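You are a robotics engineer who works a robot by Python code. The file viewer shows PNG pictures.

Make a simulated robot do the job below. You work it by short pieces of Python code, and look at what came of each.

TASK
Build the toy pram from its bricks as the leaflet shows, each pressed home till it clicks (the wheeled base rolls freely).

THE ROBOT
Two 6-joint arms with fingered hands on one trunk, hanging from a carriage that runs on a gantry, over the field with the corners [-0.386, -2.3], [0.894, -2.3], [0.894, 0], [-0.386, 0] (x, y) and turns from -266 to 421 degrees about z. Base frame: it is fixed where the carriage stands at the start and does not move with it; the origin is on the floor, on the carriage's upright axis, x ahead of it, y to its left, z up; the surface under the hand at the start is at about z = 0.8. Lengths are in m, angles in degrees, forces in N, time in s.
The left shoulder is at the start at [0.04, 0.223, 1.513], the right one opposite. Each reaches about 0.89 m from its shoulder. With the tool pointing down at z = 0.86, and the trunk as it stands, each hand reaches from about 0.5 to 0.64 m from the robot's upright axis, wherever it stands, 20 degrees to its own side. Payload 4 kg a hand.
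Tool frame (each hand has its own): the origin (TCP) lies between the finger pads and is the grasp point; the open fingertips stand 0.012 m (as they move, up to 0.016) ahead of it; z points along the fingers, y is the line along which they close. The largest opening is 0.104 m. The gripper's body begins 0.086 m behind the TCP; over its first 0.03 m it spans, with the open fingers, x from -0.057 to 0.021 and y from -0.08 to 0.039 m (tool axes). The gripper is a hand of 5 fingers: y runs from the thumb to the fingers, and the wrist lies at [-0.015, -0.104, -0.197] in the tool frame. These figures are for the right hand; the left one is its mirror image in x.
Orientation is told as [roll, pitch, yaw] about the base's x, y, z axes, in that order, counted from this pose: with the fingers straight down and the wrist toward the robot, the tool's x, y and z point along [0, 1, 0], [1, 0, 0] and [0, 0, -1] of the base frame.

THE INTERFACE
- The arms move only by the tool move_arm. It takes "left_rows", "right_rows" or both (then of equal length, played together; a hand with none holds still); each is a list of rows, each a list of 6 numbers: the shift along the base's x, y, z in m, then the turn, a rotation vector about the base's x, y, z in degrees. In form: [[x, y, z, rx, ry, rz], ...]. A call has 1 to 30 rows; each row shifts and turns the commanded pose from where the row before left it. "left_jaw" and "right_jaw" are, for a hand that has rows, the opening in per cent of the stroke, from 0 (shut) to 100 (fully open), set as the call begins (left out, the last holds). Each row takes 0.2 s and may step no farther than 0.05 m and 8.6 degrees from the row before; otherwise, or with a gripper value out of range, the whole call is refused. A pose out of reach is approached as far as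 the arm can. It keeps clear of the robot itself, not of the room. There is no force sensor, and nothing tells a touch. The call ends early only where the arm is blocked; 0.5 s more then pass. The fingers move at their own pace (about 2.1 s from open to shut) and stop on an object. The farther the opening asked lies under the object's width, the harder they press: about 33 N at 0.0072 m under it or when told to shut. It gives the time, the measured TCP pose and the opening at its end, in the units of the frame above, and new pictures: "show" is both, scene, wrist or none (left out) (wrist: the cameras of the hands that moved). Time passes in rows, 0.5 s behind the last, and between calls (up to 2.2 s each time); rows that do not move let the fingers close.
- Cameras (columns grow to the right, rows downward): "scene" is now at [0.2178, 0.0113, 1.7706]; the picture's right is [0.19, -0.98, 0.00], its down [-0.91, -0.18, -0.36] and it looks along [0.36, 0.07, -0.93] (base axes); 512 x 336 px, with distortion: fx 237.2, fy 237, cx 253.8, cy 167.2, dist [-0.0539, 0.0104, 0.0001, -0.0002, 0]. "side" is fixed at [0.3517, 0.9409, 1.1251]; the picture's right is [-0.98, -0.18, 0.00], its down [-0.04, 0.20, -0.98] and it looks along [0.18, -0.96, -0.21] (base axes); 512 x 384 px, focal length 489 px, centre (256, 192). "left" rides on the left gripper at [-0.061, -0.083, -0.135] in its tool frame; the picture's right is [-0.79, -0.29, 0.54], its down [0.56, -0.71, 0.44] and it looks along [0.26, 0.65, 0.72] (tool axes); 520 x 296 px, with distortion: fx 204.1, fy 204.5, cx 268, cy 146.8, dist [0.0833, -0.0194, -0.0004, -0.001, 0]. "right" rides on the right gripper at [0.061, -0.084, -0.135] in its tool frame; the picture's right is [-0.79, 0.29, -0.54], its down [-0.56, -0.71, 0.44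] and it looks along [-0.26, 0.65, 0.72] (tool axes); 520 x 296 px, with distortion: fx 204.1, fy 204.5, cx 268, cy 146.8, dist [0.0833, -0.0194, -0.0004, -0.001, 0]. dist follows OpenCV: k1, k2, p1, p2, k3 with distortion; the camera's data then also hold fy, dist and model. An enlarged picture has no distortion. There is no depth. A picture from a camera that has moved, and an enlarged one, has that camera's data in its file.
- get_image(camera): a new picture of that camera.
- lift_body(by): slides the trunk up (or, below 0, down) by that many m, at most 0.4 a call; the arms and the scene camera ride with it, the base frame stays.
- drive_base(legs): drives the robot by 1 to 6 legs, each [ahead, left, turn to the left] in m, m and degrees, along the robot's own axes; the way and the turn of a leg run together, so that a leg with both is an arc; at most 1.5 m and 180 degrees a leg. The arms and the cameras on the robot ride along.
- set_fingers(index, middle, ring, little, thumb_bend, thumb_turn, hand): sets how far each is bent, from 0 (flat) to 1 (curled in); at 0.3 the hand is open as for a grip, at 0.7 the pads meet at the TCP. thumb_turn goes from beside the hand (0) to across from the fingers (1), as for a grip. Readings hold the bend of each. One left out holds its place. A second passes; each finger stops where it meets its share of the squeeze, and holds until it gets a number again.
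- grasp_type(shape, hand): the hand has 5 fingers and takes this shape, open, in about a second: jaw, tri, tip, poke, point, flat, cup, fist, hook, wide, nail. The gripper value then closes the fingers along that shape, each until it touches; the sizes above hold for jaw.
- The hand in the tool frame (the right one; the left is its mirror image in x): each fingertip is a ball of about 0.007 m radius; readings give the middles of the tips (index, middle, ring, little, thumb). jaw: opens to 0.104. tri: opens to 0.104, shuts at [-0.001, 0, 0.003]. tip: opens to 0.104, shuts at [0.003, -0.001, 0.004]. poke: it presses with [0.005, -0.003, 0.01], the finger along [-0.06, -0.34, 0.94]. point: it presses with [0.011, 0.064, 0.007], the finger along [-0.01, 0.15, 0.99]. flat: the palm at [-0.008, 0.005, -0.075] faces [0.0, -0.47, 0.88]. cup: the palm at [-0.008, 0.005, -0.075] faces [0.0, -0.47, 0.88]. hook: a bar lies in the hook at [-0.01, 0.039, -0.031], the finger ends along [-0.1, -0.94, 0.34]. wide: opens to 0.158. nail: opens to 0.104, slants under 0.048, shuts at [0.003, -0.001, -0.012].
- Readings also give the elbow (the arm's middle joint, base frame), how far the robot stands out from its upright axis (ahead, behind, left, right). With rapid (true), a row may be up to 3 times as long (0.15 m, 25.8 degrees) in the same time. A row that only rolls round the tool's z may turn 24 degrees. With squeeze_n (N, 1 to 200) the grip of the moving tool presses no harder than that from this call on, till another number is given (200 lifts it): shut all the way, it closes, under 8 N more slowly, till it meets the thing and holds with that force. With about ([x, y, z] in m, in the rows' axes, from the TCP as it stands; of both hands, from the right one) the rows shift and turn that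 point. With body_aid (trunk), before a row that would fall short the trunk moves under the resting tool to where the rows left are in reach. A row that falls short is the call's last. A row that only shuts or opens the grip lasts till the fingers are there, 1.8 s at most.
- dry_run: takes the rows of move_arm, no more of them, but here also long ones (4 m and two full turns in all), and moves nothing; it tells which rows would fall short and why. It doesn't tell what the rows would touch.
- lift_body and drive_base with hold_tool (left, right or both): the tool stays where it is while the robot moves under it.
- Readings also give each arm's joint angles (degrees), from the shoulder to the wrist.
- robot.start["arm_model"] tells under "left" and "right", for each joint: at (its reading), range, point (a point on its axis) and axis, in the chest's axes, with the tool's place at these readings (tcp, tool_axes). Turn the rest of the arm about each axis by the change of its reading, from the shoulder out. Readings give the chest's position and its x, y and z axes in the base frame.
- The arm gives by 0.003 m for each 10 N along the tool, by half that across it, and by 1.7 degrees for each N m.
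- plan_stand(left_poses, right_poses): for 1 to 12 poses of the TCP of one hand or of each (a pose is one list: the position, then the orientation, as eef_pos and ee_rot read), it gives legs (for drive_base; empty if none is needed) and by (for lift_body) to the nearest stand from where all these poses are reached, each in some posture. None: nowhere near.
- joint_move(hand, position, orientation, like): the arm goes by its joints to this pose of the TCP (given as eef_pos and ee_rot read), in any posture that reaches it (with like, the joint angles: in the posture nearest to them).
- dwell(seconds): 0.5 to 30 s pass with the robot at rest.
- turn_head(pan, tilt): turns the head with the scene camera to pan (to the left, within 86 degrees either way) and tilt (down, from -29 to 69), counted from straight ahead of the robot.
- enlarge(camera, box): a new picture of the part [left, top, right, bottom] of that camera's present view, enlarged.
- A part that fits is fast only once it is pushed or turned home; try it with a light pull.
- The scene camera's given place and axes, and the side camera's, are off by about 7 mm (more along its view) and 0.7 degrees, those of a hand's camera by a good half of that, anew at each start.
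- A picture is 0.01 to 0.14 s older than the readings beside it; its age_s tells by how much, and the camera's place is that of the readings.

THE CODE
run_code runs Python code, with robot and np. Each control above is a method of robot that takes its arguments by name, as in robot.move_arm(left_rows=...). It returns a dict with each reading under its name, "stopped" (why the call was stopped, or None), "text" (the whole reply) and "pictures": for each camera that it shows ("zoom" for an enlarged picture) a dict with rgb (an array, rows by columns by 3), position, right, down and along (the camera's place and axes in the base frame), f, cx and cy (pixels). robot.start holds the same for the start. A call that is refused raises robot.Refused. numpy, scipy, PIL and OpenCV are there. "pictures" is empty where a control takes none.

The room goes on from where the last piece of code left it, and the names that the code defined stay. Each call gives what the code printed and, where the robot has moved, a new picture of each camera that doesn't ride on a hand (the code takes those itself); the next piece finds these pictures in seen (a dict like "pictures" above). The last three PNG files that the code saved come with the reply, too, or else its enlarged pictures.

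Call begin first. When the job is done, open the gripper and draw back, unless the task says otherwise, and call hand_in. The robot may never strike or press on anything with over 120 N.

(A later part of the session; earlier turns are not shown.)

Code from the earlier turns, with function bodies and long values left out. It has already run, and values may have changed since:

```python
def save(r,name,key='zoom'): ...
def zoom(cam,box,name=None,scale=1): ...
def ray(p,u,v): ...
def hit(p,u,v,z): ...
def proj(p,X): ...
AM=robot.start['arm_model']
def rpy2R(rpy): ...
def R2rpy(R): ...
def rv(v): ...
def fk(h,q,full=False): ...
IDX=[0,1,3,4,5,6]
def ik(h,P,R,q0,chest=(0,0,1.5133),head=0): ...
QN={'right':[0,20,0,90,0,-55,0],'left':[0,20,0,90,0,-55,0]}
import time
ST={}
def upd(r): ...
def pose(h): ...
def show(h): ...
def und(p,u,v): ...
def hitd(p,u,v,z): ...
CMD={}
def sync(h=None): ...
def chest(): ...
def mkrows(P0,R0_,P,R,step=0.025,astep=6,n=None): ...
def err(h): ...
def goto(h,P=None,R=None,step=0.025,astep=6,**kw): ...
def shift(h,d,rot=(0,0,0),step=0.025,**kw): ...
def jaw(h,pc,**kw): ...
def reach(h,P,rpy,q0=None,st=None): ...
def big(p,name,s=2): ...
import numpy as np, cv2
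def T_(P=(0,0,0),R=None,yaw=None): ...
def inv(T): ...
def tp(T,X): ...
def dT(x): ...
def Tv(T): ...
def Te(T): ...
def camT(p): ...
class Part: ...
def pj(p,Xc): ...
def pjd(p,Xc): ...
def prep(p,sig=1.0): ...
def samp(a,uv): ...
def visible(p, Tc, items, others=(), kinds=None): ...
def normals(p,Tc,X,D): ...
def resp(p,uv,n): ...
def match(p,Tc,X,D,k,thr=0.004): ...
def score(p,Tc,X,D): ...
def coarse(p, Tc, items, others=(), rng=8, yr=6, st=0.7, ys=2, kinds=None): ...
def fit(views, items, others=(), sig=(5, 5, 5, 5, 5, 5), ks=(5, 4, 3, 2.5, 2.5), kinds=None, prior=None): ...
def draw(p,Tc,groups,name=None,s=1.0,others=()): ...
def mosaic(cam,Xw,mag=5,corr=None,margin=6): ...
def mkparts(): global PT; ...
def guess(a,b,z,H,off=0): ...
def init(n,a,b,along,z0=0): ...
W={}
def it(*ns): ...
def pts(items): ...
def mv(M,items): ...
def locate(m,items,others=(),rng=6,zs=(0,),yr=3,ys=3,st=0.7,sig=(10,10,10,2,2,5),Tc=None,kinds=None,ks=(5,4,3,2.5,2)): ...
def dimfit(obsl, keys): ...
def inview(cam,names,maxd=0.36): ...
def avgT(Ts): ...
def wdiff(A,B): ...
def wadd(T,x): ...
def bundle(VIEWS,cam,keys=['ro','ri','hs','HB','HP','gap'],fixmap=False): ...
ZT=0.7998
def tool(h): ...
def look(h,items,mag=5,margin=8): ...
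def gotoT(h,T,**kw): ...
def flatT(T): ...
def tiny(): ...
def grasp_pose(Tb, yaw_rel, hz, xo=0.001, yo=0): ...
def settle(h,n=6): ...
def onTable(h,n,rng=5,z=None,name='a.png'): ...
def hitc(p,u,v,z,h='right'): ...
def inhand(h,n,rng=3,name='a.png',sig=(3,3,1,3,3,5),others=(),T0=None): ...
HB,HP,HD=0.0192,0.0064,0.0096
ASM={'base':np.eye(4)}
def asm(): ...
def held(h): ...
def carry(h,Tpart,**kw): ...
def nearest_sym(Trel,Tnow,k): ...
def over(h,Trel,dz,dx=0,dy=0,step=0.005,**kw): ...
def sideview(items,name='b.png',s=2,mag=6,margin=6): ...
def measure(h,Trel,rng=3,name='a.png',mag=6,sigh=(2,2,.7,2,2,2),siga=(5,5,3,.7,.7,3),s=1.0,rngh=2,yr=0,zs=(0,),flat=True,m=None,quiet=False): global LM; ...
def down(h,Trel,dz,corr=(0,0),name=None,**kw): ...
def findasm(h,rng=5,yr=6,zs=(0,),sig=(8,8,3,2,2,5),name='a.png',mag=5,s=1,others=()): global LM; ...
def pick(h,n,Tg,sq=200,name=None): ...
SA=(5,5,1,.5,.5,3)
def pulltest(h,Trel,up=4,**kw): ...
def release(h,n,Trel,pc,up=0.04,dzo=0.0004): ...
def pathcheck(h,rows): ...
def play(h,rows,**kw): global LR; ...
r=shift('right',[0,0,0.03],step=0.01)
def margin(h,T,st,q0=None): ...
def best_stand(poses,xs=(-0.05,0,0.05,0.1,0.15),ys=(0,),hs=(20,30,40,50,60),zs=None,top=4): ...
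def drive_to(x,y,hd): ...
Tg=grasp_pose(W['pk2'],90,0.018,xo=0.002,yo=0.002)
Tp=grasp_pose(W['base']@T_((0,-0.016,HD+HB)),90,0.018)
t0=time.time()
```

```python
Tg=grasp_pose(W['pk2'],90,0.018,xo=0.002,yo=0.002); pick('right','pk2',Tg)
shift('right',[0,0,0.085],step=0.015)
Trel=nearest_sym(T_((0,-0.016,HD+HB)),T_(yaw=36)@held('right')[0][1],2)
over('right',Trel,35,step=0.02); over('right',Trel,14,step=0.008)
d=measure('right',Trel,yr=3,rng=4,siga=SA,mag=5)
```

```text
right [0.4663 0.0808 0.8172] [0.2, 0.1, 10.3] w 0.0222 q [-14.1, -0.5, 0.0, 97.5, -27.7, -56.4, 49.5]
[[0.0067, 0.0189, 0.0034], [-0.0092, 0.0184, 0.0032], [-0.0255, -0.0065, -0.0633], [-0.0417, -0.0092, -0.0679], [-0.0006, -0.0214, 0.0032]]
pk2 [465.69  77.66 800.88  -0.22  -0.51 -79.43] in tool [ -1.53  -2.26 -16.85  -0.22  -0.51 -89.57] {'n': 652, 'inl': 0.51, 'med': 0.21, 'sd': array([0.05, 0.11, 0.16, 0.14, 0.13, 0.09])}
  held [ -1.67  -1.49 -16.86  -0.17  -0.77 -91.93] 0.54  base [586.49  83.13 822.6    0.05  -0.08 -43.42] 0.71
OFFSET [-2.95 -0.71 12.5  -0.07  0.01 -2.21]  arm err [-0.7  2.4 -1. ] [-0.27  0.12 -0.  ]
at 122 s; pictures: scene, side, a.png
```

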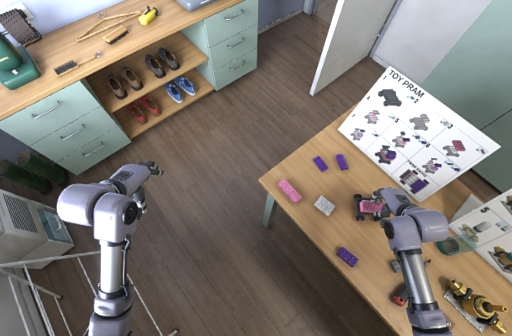

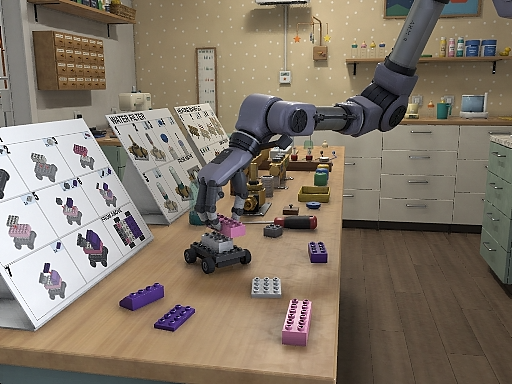

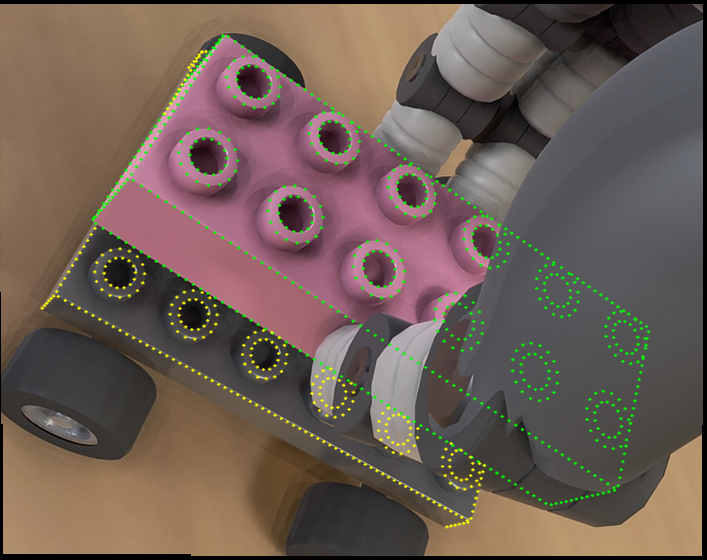

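```python
for dz in (8,7,6.5):
    over('right',Trel,dz); d=measure('right',Trel,yr=1.5,siga=SA,mag=5,name=None); print(ST['right_fingertips'][:2],ST['right_fingertips'][4])
ms=sideview(asm()+held('right'))
```

```text
held [ -1.66  -1.49 -16.88  -0.2   -0.78 -91.92] 0.54  base [585.55  82.68 822.25   0.15  -0.21 -43.59] 0.72
OFFSET [ 0.51  1.05  8.36 -0.11  0.13  0.18]  arm err [-0.   0.8 -1.6] [ 0.12 -0.09  0.19]
[[0.0067, 0.0189, 0.0034], [-0.0106, 0.0176, 0.0024]] [0.0004, -0.0215, 0.0036]
  held [ -1.56  -2.44 -16.87  -0.65  -0.18 -88.83] 0.53  base [586.19  82.44 821.97   0.2   -0.23 -43.71] 0.66
OFFSET [ 0.36 -0.1   7.29 -0.46  0.6   3.22]  arm err [-0.9  1.5 -0.8] [0.06 0.01 0.27]
[[0.0071, 0.0179, 0.0037], [-0.0105, 0.019, 0.004]] [-0.0015, -0.0212, 0.0019]
  held [ -1.66  -1.74 -16.93  -0.36  -0.24 -90.69] 0.54  base [585.84  83.4  821.7    0.19  -0.13 -43.68] 0.67
OFFSET [ 0.15 -0.54  6.71  0.3  -0.13 -1.9 ]  arm err [0.5 0.3 0.5] [-0.15 -0.09 -0.02]
[[0.0068, 0.0183, 0.0032], [-0.0105, 0.019, 0.004]] [-0.0001, -0.0206, 0.0033]
at 124 s; pictures: scene, side, b.png
```

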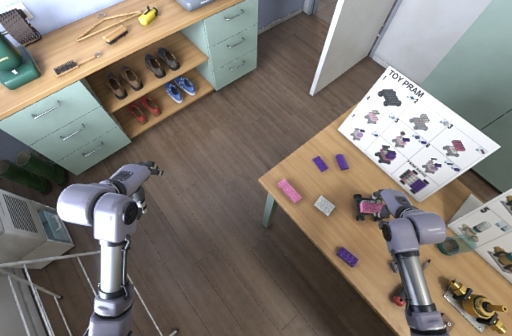

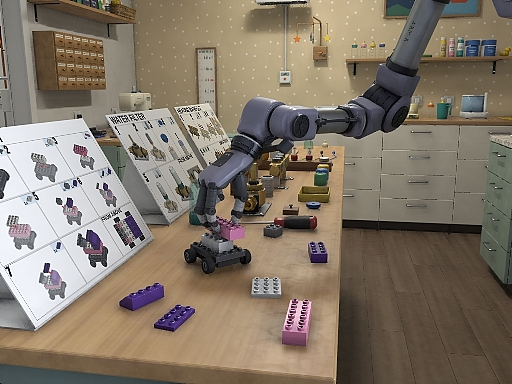

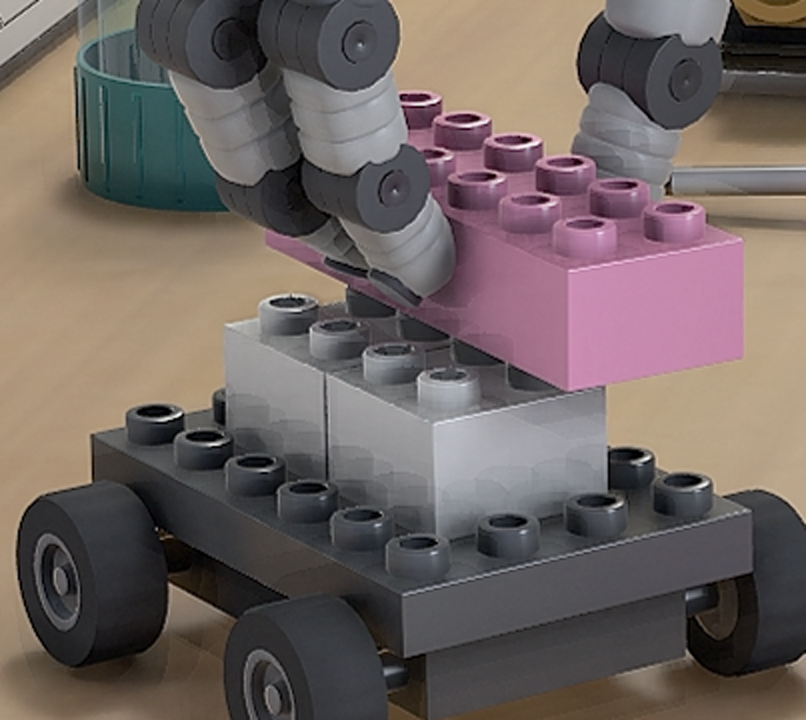

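```python
over('right',Trel,5.5); d=measure('right',Trel,yr=1.5,siga=SA,mag=5,name=None)
d=down('right',Trel,2,(-d[0]*0.5,-d[1]*0.5),yr=3,mag=5)
d=down('right',Trel,1.5,yr=3,mag=5,zs=(-1,1),name='a.png')
```

```text
held [ -1.68  -1.71 -16.91  -0.36  -0.26 -90.82] 0.53  base [586.16  83.56 822.22   0.53  -0.01 -43.41] 0.69
OFFSET [-0.31 -0.15  5.1  -0.34 -0.15 -0.4 ]  arm err [ 0.3  0.5 -0.8] [0.03 0.25 0.09]
  held [ -1.7   -1.73 -16.85  -0.34  -0.28 -90.73] 0.54  base [586.2   83.34 820.75   0.08  -0.02 -43.53] 0.71
OFFSET [-0.27 -0.24  4.51  0.12 -0.15 -0.19]  arm err [ 0.1  1.2 -0.5] [0.03 0.25 0.09]
  held [ -1.74  -1.73 -16.7   -0.29  -0.27 -90.73] 0.53  base [586.22  83.34 819.39  -0.04   0.01 -43.54] 0.67
OFFSET [-0.29 -0.36  4.48  0.3  -0.17 -0.18]  arm err [0.4 1.  0.5] [-0.04  0.17  0.09]
at 126 s; pictures: scene, side, a.png
```

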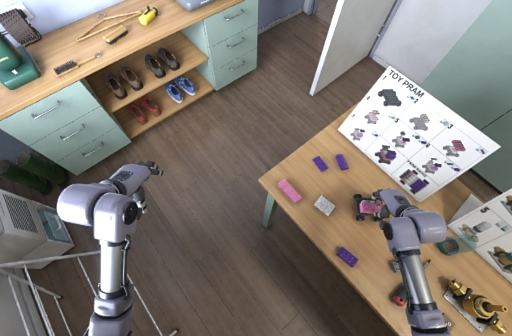

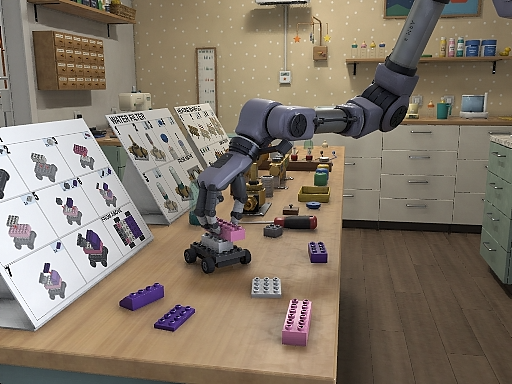

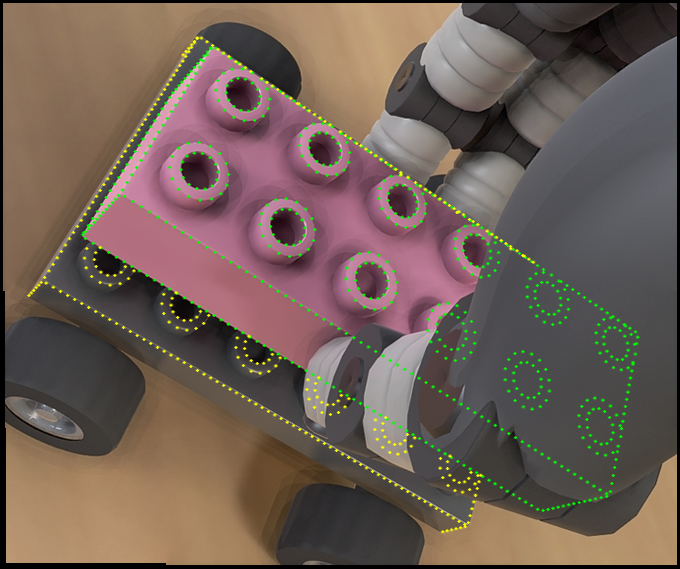

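```python
d=down('right',Trel,1.5,(0.3,0.4),yr=1.5,mag=5,zs=(-1,1))
d=down('right',Trel,2,yr=1.5,mag=5,zs=(-1,1))
ms=sideview(asm()+held('right'))
```

```text
held [ -1.87  -1.73 -16.46  -0.1   -0.26 -90.74] 0.52  base [585.37  83.21 819.71  -1.03   0.29 -43.44] 0.61
OFFSET [ 0.35  0.05  2.63  1.48 -0.43 -0.3 ]  arm err [-1.  -1.1  1.9] [0.03 0.11 0.09]
  held [ -1.99  -1.8  -16.31   0.1   -0.65 -90.79] 0.53  base [586.82  83.24 817.49  -0.67  -0.16 -43.67] 0.58
OFFSET [-0.28 -0.9   3.08  1.32 -0.37 -0.11]  arm err [0.5 0.8 3. ] [0.1  0.04 0.19]
at 127 s; pictures: scene, side, b.png
```

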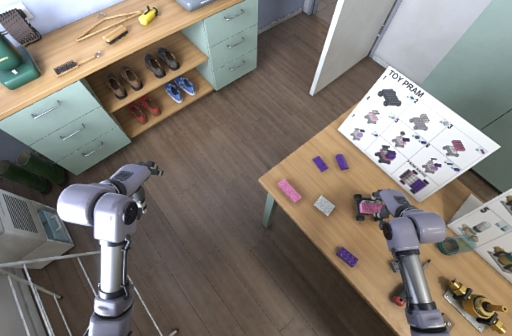

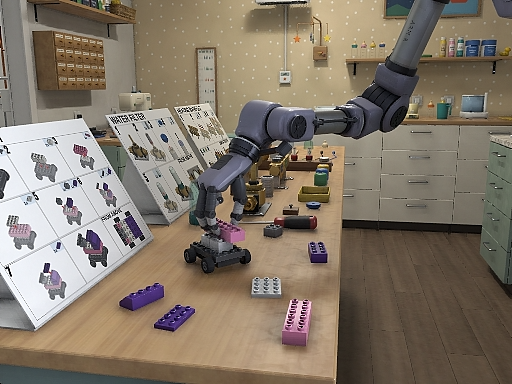

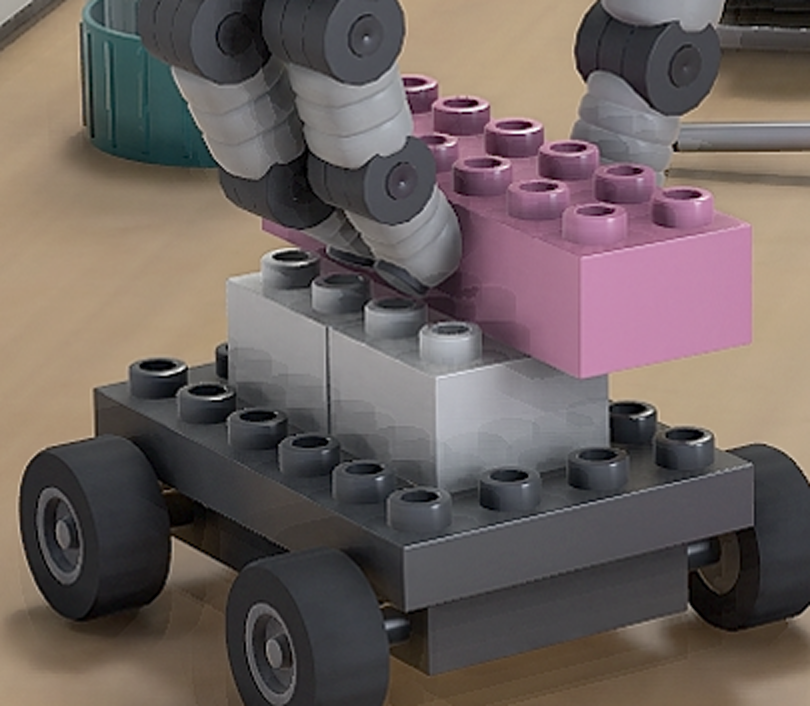

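```python
SP=(5,5,2,.2,.2,3)
for dz in (3,3,2): d=down('right',Trel,dz,yr=1.5,mag=5,zs=(-1,1),siga=SP)
ms=sideview(asm()+held('right'))
```

```text
held [ -2.09  -1.74 -16.1    0.1   -0.19 -90.76] 0.54  base [586.05  82.88 817.86   0.     0.01 -43.62] 0.56
OFFSET [-0.16  0.16  0.12  0.64 -0.09 -0.13]  arm err [0.2 0.3 4.5] [ 0.11 -0.1   0.19]
  held [ -2.39  -1.73 -15.82   0.14  -0.11 -90.78] 0.54  base [585.84  82.66 815.14   0.04   0.04 -43.65] 0.55
OFFSET [-0.17  0.18  0.13  0.64 -0.04 -0.12]  arm err [ 0.6 -1.1  6.5] [ 0.11 -0.1   0.19]
  held [ -2.85  -1.75 -15.59   0.15  -0.09 -90.81] 0.53  base [585.56  82.33 813.31   0.03   0.06 -43.68] 0.56
OFFSET [-0.17  0.15  0.18  0.66 -0.04 -0.12]  arm err [1.9 0.3 9.5] [ 0.11 -0.1   0.19]
at 129 s; pictures: scene, side, b.png
```

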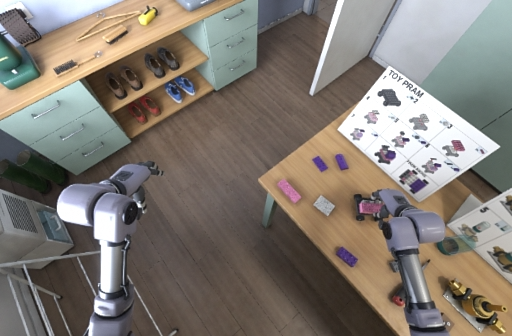

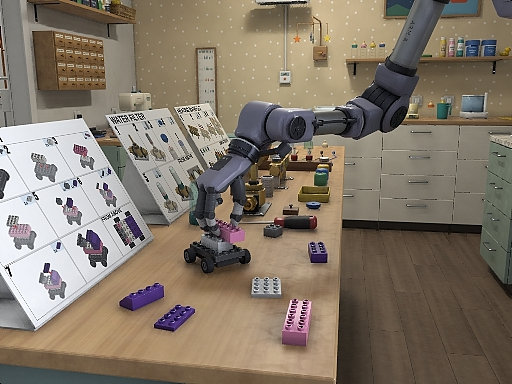

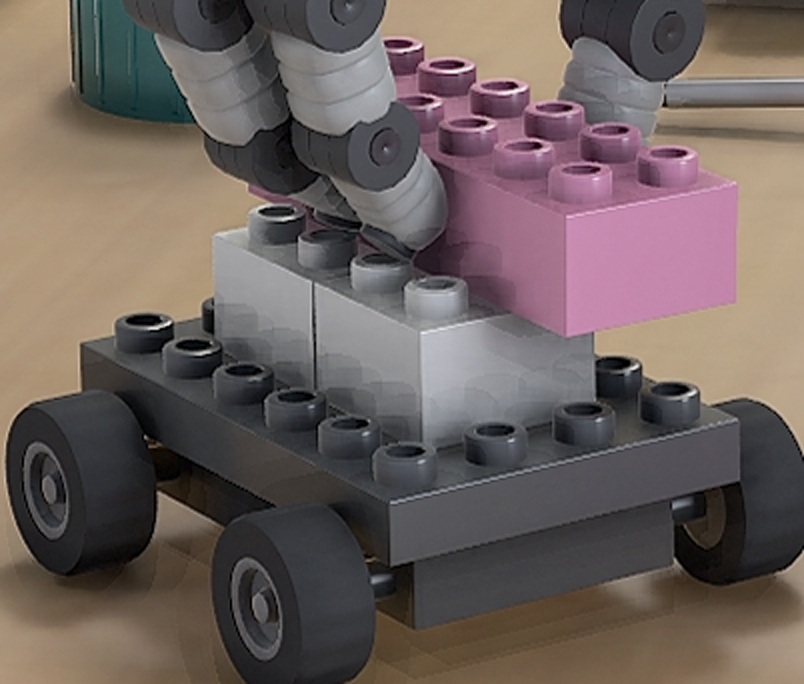

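```python
pulltest('right',Trel,name=None,mag=5)
release('right','pk2',Trel,42,dzo=0.0004)
m=findasm('right',sig=(8,8,1,.5,.5,5),name=None)
Tg=grasp_pose(W['pk1'],180,0.015,xo=0.0,yo=0); print(R2rpy(Tg[:3,:3]))
Tp=grasp_pose(W['base']@T_((0,0.016,HD+HB)),180,0.015)
print(best_stand([('right',Tg),('right',T_((0,0,0.09))@Tg),('right',Tp),('right',T_((0,0,0.05))@Tp)],xs=(-0.03,0.03,0.1,0.15),hs=(40,50,60,70))); ms=sideview(asm(),s=1.5)
```

```text
held [ -2.53  -1.71 -16.59   0.16  -0.32 -91.01] 0.53  base [585.64  82.25 825.27  -0.3   -0.23 -43.94] 0.57
OFFSET [-0.11  0.31 -0.38  1.    0.02 -0.07]  arm err [ 0.6  0.9 -1. ] [-0.05  0.31  0.09]
base [586.05  82.61 821.66   0.4   -0.3  -43.89] 1169 0.68
[ 0.    0.   90.06]
[(33.7, -0.03, 0, 1.394, 70), (23.9, -0.03, 0, 1.394, 60), (23.1, 0.03, 0, 1.394, 70), (13.6, 0.03, 0, 1.394, 60)]
at 135 s; pictures: scene, side, b.png
```

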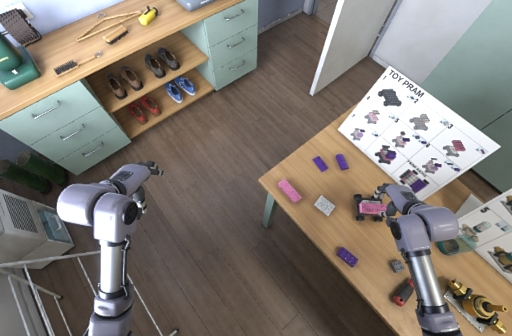

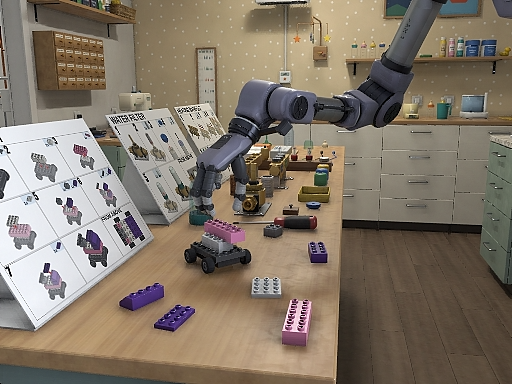

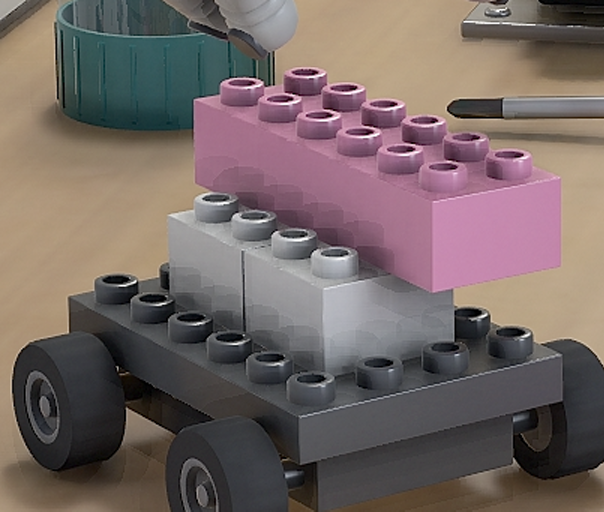

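```python
shift('right',[0,0,0.025]); drive_to(-0.01,0,62)
Tg=grasp_pose(W['pk1'],180,0.016,xo=0.0,yo=0)
gotoT('right',T_((0,0,0.11))@Tg,right_jaw=100); gotoT('right',T_((0,0,0.045))@Tg); print(settle('right',4)); show('right'); print(ST['right_fingertips'])
m=onTable('right','pk1',rng=8)
```

```text
stand (array([-0.0095,  0.0004,  1.393 ]), np.float64(61.9666078519007)) [0.5685 0.2002 0.9317] [-0.0547  0.5344  1.0082]
(array([-1.17,  0.26, -0.05,  0.1 ,  0.1 , -0.16]), array([0.55, 0.23, 0.65, 0.  , 0.  , 0.  ]))
right [0.4101 0.3184 0.8601] [0.1, -0.1, 89.9] w 0.0985 q [1.6, 0.2, 0.0, 98.9, 18.0, -67.8, -29.7]
[[0.0104, 0.0595, 0.0033], [-0.01, 0.0586, 0.0035], [-0.026, -0.0074, -0.0557], [-0.042, -0.009, -0.0617], [-0.0004, -0.0588, 0.0021]]
pk1 [409.08 315.54 799.89   0.07  -0.02 -89.97] {'n': 664, 'inl': 0.86, 'med': 0.16, 'sd': array([0.08, 0.05, 0.14, 0.1 , 0.09, 0.05])}
at 142 s; pictures: scene, side, a.png
```

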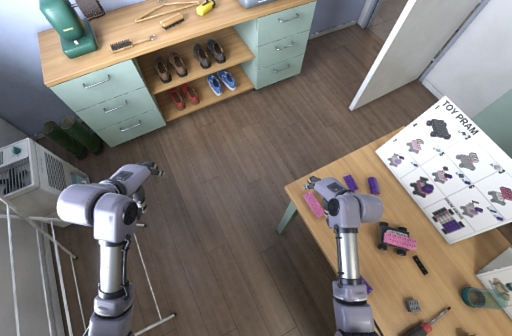

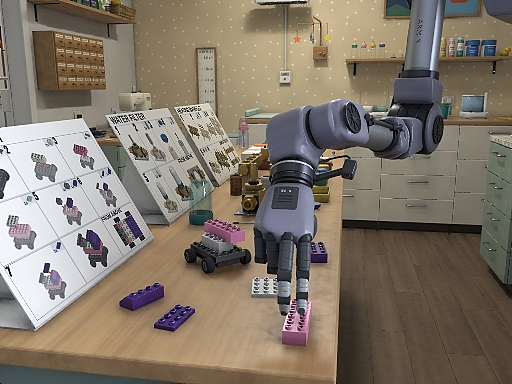

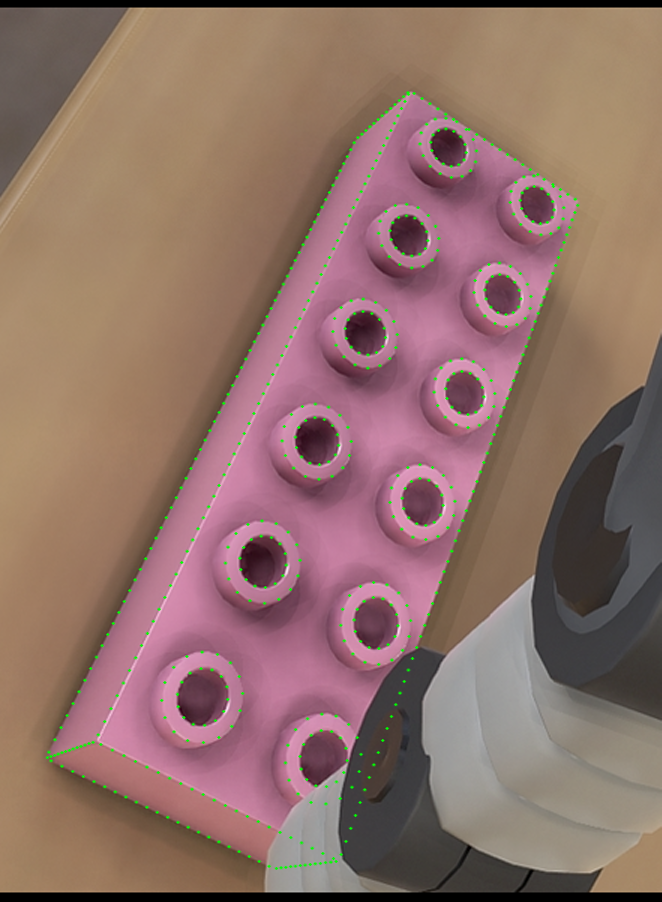

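```python
Tg=grasp_pose(W['pk1'],180,0.016,xo=0.0,yo=0)
gotoT('right',T_((0,0,0.02))@Tg,step=0.01); gotoT('right',Tg,step=0.005); print(err('right'))
pick('right','pk1',Tg,name='a.png'); ms=sideview(held('right'),margin=14,s=1.5)
```

```text
(array([0.7, 0.3, 0.1]), array([0.1 , 0.1 , 0.37]))
right [0.4098 0.3157 0.8163] [0.1, -0.1, 90.4] w 0.0915 q [1.7, 0.6, 0.0, 91.1, 19.9, -60.6, -33.0]
[[0.0109, 0.054, 0.0037], [-0.0098, 0.0539, 0.0038], [-0.0269, -0.0056, -0.0632], [-0.0424, -0.0093, -0.0679], [-0.0022, -0.0509, 0.0033]]
pk1 [409.42 316.57 799.27   0.3   -0.47 -89.31] in tool [   1.03   -0.34  -16.62    0.3    -0.47 -179.34] {'n': 657, 'inl': 0.67, 'med': 0.26, 'sd': array([0.11, 0.06, 0.13, 0.11, 0.11, 0.05])}
at 146 s; pictures: scene, side, a.png, b.png
```

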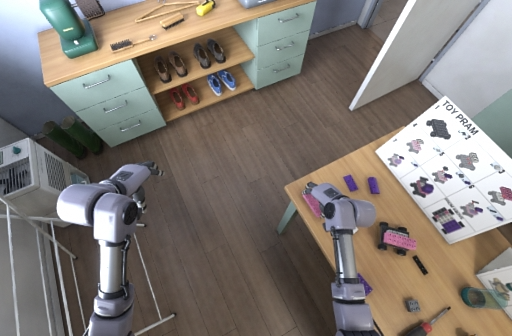

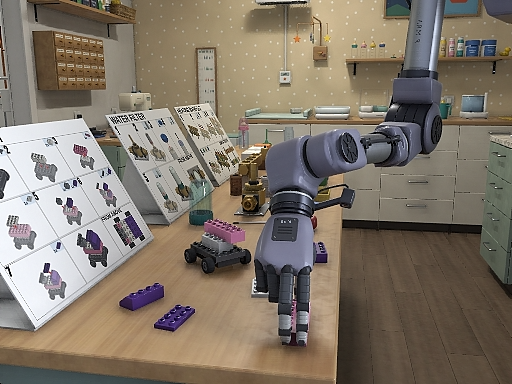

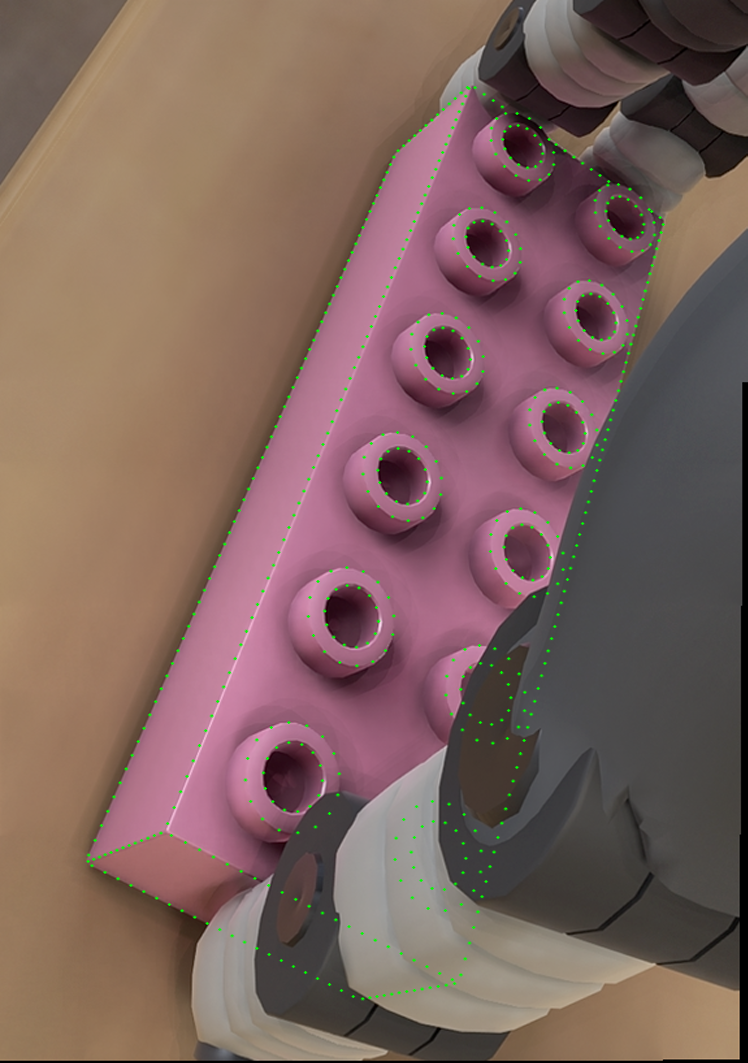

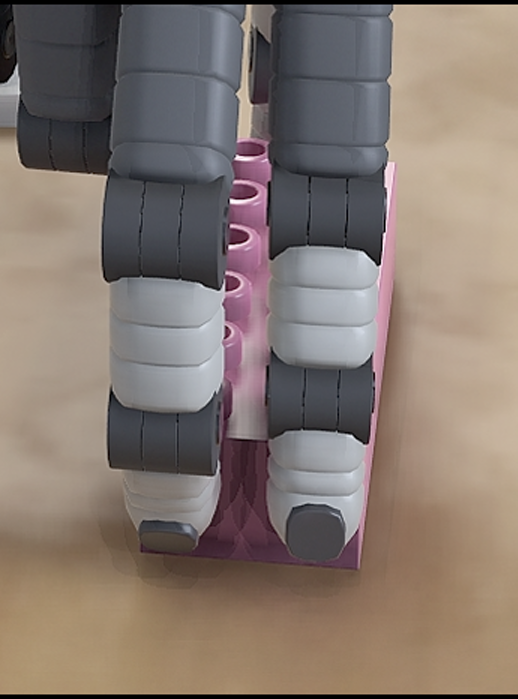

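```python
shift('right',[0,0,0.10],step=0.015)
Trel=nearest_sym(T_((0,0.016,HD+HB)),T_(yaw=46)@held('right')[0][1],2)
over('right',Trel,48,dy=2.5,step=0.02); over('right',Trel,30,dy=2.5,step=0.008)
d=measure('right',Trel,yr=3,rng=4,siga=SA,mag=5)
```

```text
held [  1.08   0.05 -16.77   1.21  -0.7  179.94] 0.73  base [584.62  84.92 821.98   0.7    0.2  -43.94] 0.87
OFFSET [ 2.04  1.74 29.46  0.6  -0.74 -0.66]  arm err [0.3 0.1 0.2] [-0.26 -0.13  0.15]
at 153 s; pictures: scene, side, a.png
```

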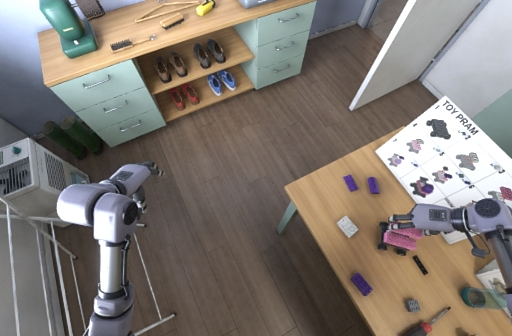

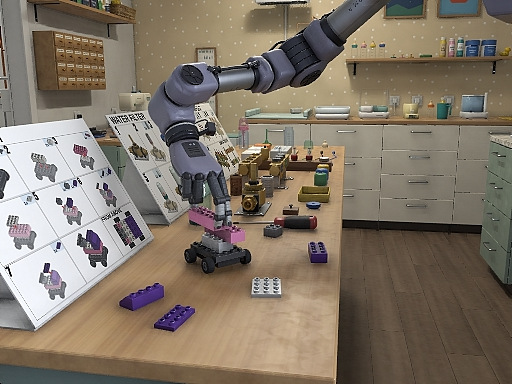

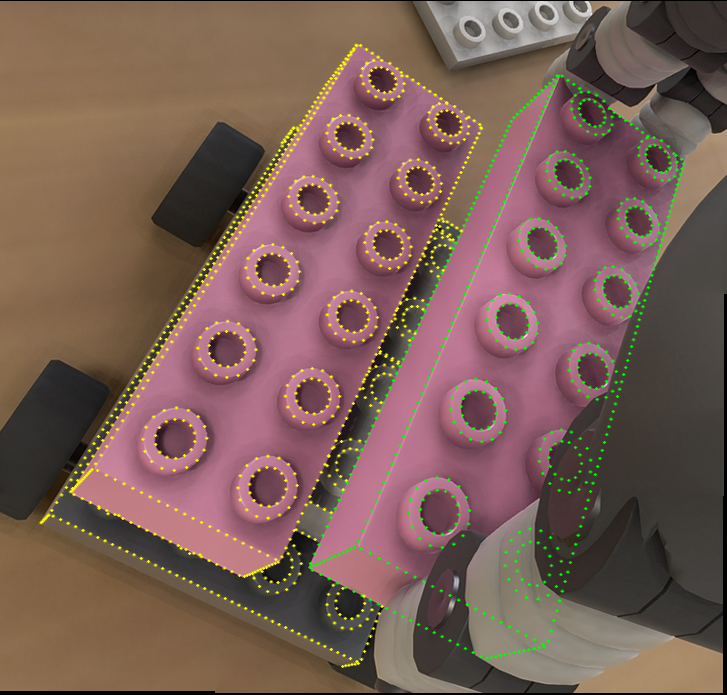

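```python
over('right',Trel,25,dy=2.2); over('right',Trel,9,dy=2.2,step=0.004); d=measure('right',Trel,yr=1.5,siga=SA,mag=5,name=None)
over('right',Trel,6.5,dy=0.5); d=measure('right',Trel,yr=1.5,siga=SA,mag=5,name=None)
over('right',Trel,5.5,dy=0.1); d=measure('right',Trel,yr=1.5,siga=SA,mag=5)
```

```text
held [  1.26  -0.36 -17.     2.02  -0.63 179.97] 0.66  base [585.42  84.99 822.39   0.93   0.02 -44.25] 0.89
OFFSET [-0.68  2.15  8.28  0.59  0.25  0.35]  arm err [0.1 0.6 0.1] [-0.22  0.2   0.39]
  held [   1.16   -0.04  -16.91    1.33   -0.61 -179.98] 0.65  base [585.35  84.39 822.09   0.82  -0.05 -44.08] 0.92
OFFSET [-0.17  0.6   6.93 -0.59  0.09 -0.13]  arm err [ 0.4  1.2 -0.8] [-0.19  0.1   0.24]
  held [   1.41   -0.7   -17.27    1.63   -0.32 -179.32] 0.66  base [585.26  84.92 821.9    0.74   0.21 -43.95] 0.91
OFFSET [0.05 0.39 5.34 0.4  0.04 0.53]  arm err [1.2 0.4 0.3] [-0.18 -0.19  0.11]
at 156 s; pictures: scene, side, a.png
```

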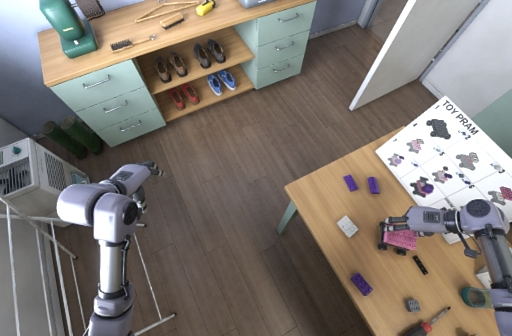

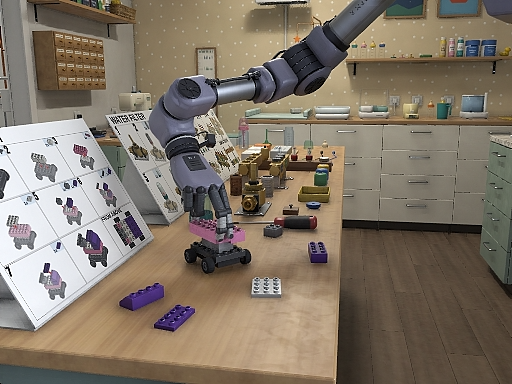

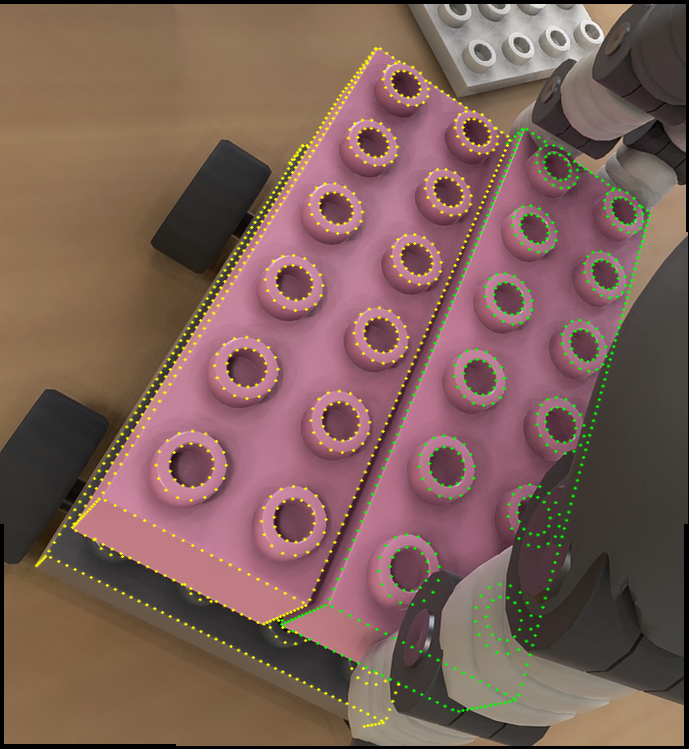

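```python
d=down('right',Trel,2,(0,-0.3),yr=1.5,mag=5)
d=down('right',Trel,2,yr=1.5,mag=5,zs=(-1,1))
d=down('right',Trel,2,yr=1.5,mag=5,zs=(-1,1))
ms=sideview(asm()+held('right'),s=1.5)
```

```text
held [   1.26   -0.17  -16.9     1.49   -0.65 -179.88] 0.67  base [584.67  84.8  821.29   0.78   0.22 -43.97] 0.91
OFFSET [ 0.54  0.06  4.33  0.21 -0.31 -0.01]  arm err [ 1.4 -0.3 -0.4] [-0.25 -0.12  0.11]
  held [   1.25   -0.    -16.79    0.96   -0.68 -179.89] 0.65  base [584.87  84.36 820.02   0.78   0.21 -43.93] 0.92
OFFSET [ 0.12  0.07  3.71 -0.33 -0.33 -0.06]  arm err [ 1.4 -1.3  1.3] [-0.18 -0.05  0.01]
  held [   1.5     0.46  -16.63   -0.64   -0.62 -179.91] 0.65  base [584.4   84.16 818.9    0.87   0.16 -43.94] 0.92
OFFSET [ 0.1   0.12  2.96 -2.02 -0.21 -0.07]  arm err [2.8 1.3 3.5] [-0.25  0.02  0.01]
at 158 s; pictures: scene, side, b.png
```

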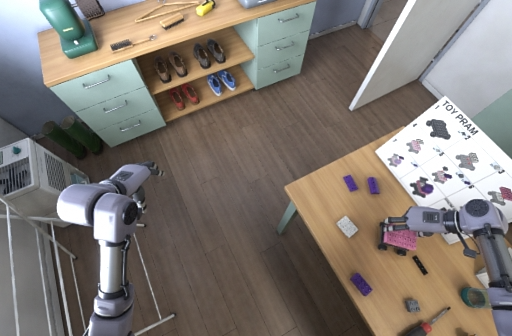

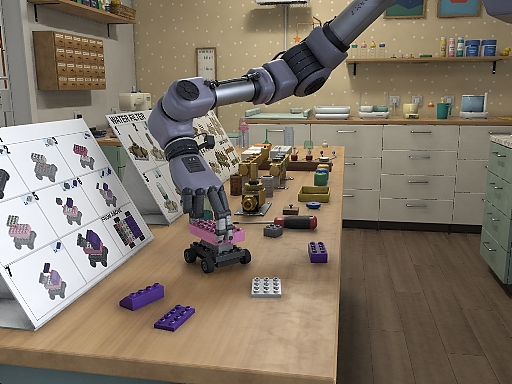

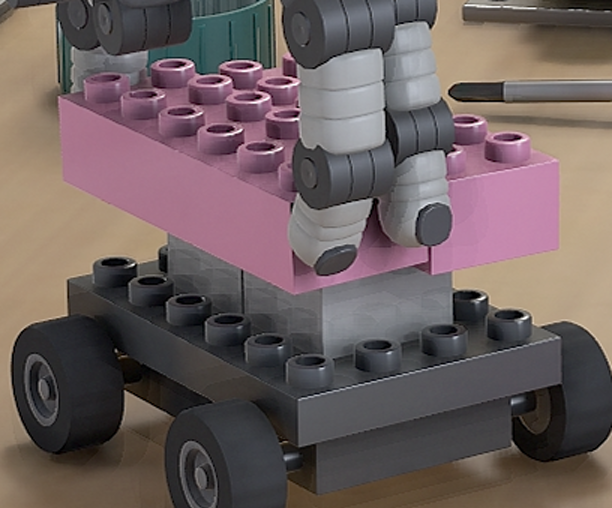

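```python
def turn_about(h,axis_w,deg,Pw,dz=0):
    M=T_(np.array(Pw)+[0,0,-dz*1e-3])@T_(R=rv(np.array(axis_w)*deg))@T_(-np.array(Pw)); return gotoT(h,M@tool(h),step=0.002,astep=1.5)
turn_about('right',W['base'][:3,0],2.0,held('right')[0][1][:3,3]+[0,0,0.012],dz=1)
d=down('right',Trel,1.5,yr=1.5,mag=5,zs=(-1,1))
d=down('right',Trel,2,yr=1.5,mag=5,zs=(-1,1))
ms=sideview(asm()+held('right'),s=1.5)
```

```text
held [   1.5     0.85  -16.44   -2.05   -0.56 -179.95] 0.64  base [584.59  84.27 816.79   1.16   0.04 -44.02] 0.94
OFFSET [ 0.09  0.08  2.69 -1.72 -0.04 -0.03]  arm err [1.1 1.9 3.4] [-0.4  0.3  0.2]
  held [   1.49    0.92  -16.43   -2.3    -0.57 -179.93] 0.64  base [584.57  84.22 816.64   1.13   0.01 -44.03] 0.94
OFFSET [ 0.09  0.01  0.85 -1.93 -0.01 -0.01]  arm err [3.1 0.7 6.4] [-0.4  0.3  0.2]
at 160 s; pictures: scene, side, b.png
```

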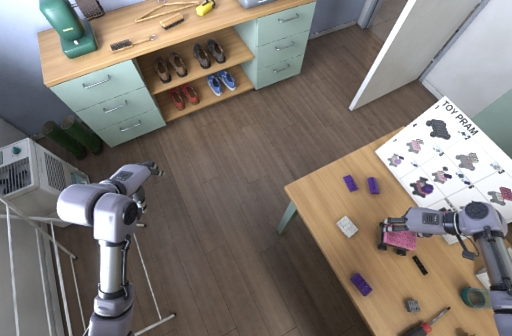

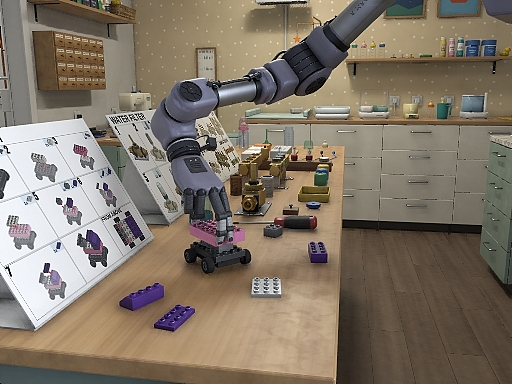

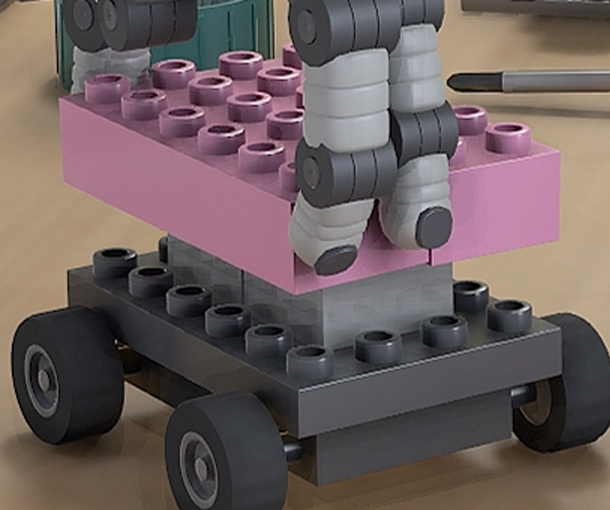

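```python
turn_about('right',W['base'][:3,0],1.5,held('right')[0][1][:3,3]+[0,0,0.012],dz=1)
d=down('right',Trel,1,yr=1.5,mag=5,zs=(-1,1))
d=down('right',Trel,2,yr=1.5,mag=5,zs=(-1,1))
ms=sideview(asm()+held('right'),s=1.5)
```

```text
held [   1.27    1.18  -16.05   -3.39   -0.73 -179.96] 0.63  base [584.65  83.77 816.01   0.81  -0.04 -44.13] 0.93
OFFSET [-0.06  0.13 -0.07 -1.21 -0.12  0.06]  arm err [2.2 0.2 6.5] [0.02 0.02 0.38]
  held [  1.76   1.35 -15.8   -3.53  -0.74 179.99] 0.62  base [584.15  84.07 814.22   0.77  -0.02 -44.17] 0.93
OFFSET [-0.    0.07 -0.02 -1.31 -0.14  0.05]  arm err [2.  0.4 8.2] [-0.05  0.09  0.48]
at 163 s; pictures: scene, side, b.png
```

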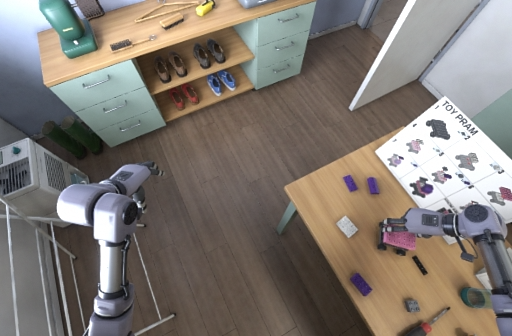

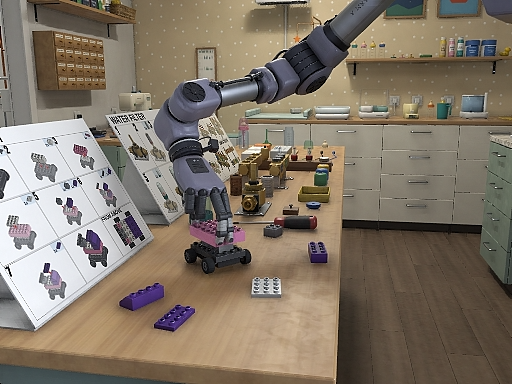

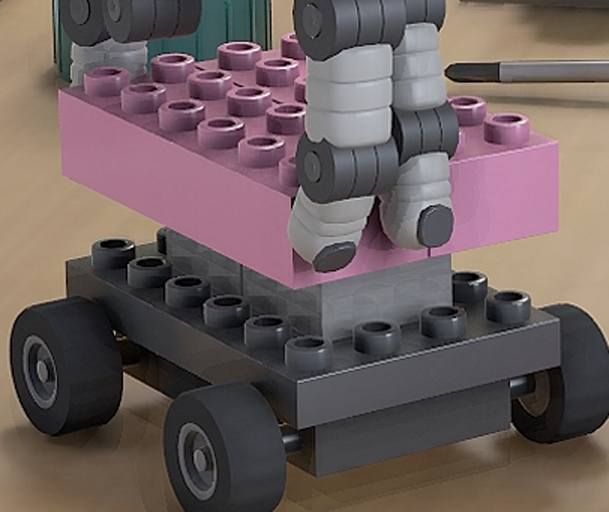

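```python
turn_about('right',W['base'][:3,0],-1.0,held('right')[0][1][:3,3]+[0,0,0.012],dz=-1); W['base'][2,3]+=0.001
pulltest('right',Trel,name=None,mag=5)
release('right','pk1',Trel,100,dzo=0.0004)
goto('right',None,[0,0,136])
def seats(h,names,name='a.png',mag=5,zs=(0,),ref=None):
    m=findasm(h,sig=(8,8,1,.5,.5,5),name=None,mag=mag,zs=zs); A=asm(); out=[]; Ts={}
    for n in names:
        j=list(ASM).index(n); oth=A[:j]+A[j+1:]
        M,i=fit([(m,m['T'])],[A[j]],oth,sig=(1,1,2,3,3,1),ks=(4,3,2.5,2)); Ts[n]=M@A[j][1]; out.append([(PT[n],Ts[n])])
        print(n,Te(inv(T_(ASM[n][:3,3]))@inv(W['base'])@Ts[n]@inv(T_(R=ASM[n][:3,:3]))),i['n'],i['inl'],i['sd'])
    if name: draw(m,m['T'],out,name,1,others=[a for a,n in zip(A,ASM) if n not in names])
seats('right',['pk1','pk2']); ms=sideview(asm(),s=2)
```

```text
held [  1.1    0.66 -16.31  -0.24  -1.03 179.78] 0.65  base [585.81  84.99 824.49   3.12  -0.21 -44.33] 0.94
OFFSET [ 0.16 -0.03  0.19 -1.37 -0.24  0.  ]  arm err [0.5 0.8 2.3] [-0.26  0.01  0.19]
base [584.8   84.7  822.11   0.66   0.14 -44.95] 1390 0.72
pk1 [-0.12  0.02 -0.46 -1.05 -0.07  0.12] 585 0.88 [0.12 0.12 0.19 0.24 0.13 0.06]
pk2 [-0.16  0.05 -0.18  0.23  0.15  0.06] 663 0.92 [0.11 0.04 0.17 0.13 0.13 0.04]
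at 173 s; pictures: scene, side, a.png, b.png
```

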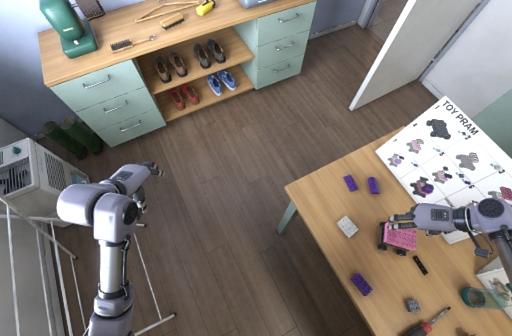

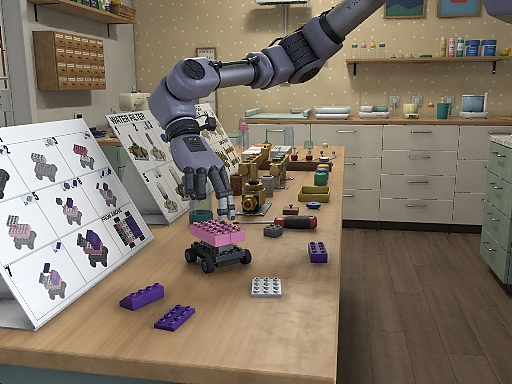

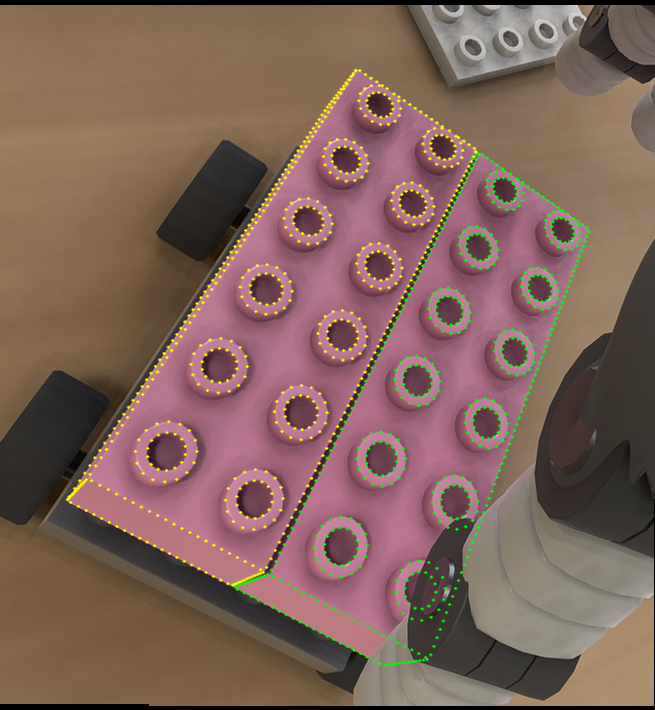

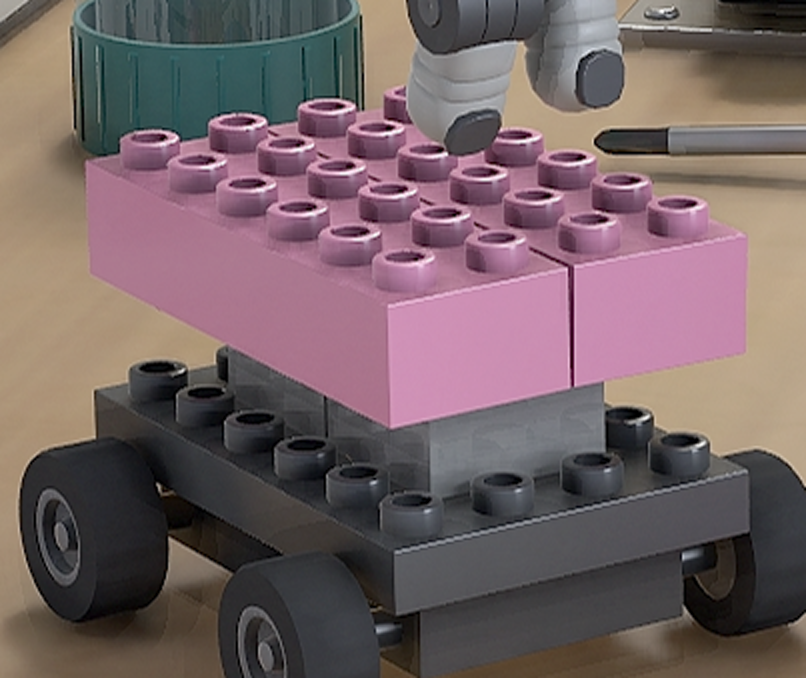

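```python
shift('right',[0,0,0.04]); goto('right',(0.575,0.075,0.945),[0,0,60])
r=upd(robot.grasp_type(shape='poke',hand='right')); print(ST['right_fingertips'],ST['right_bend'],ST['right_grip_width'])
r=play('right',[[0.]*6]*2); print(ST['right_fingertips'],ST['right_bend'])
zoom('side',[150,130,290,270],'b.png',1.6); big(robot.get_image(camera='right')['pictures']['right'],'a.png',1.6)
```

```text
Traceback (most recent call last):
  File "code60", line 2, in <module>
    shift('right',[0,0,0.04]); goto('right',(0.575,0.075,0.945),[0,0,60])
                               ~~~~^^^^^^^^^^^^^^^^^^^^^^^^^^^^^^^^^^^^^^
  File "code9", line 29, in goto
    return play(h,mkrows(*CMD[h],P,R,step,astep),**kw)
  File "code43", line 14, in play
    if w<2: raise RuntimeError(f'path out of reach, margin {w}')
            ^^^^^^^^^^^^^^^^^^^^^^^^^^^^^^^^^^^^^^^^^^^^^^^^^^^^
RuntimeError: path out of reach, margin -1
at 176 s; pictures: scene, side
```

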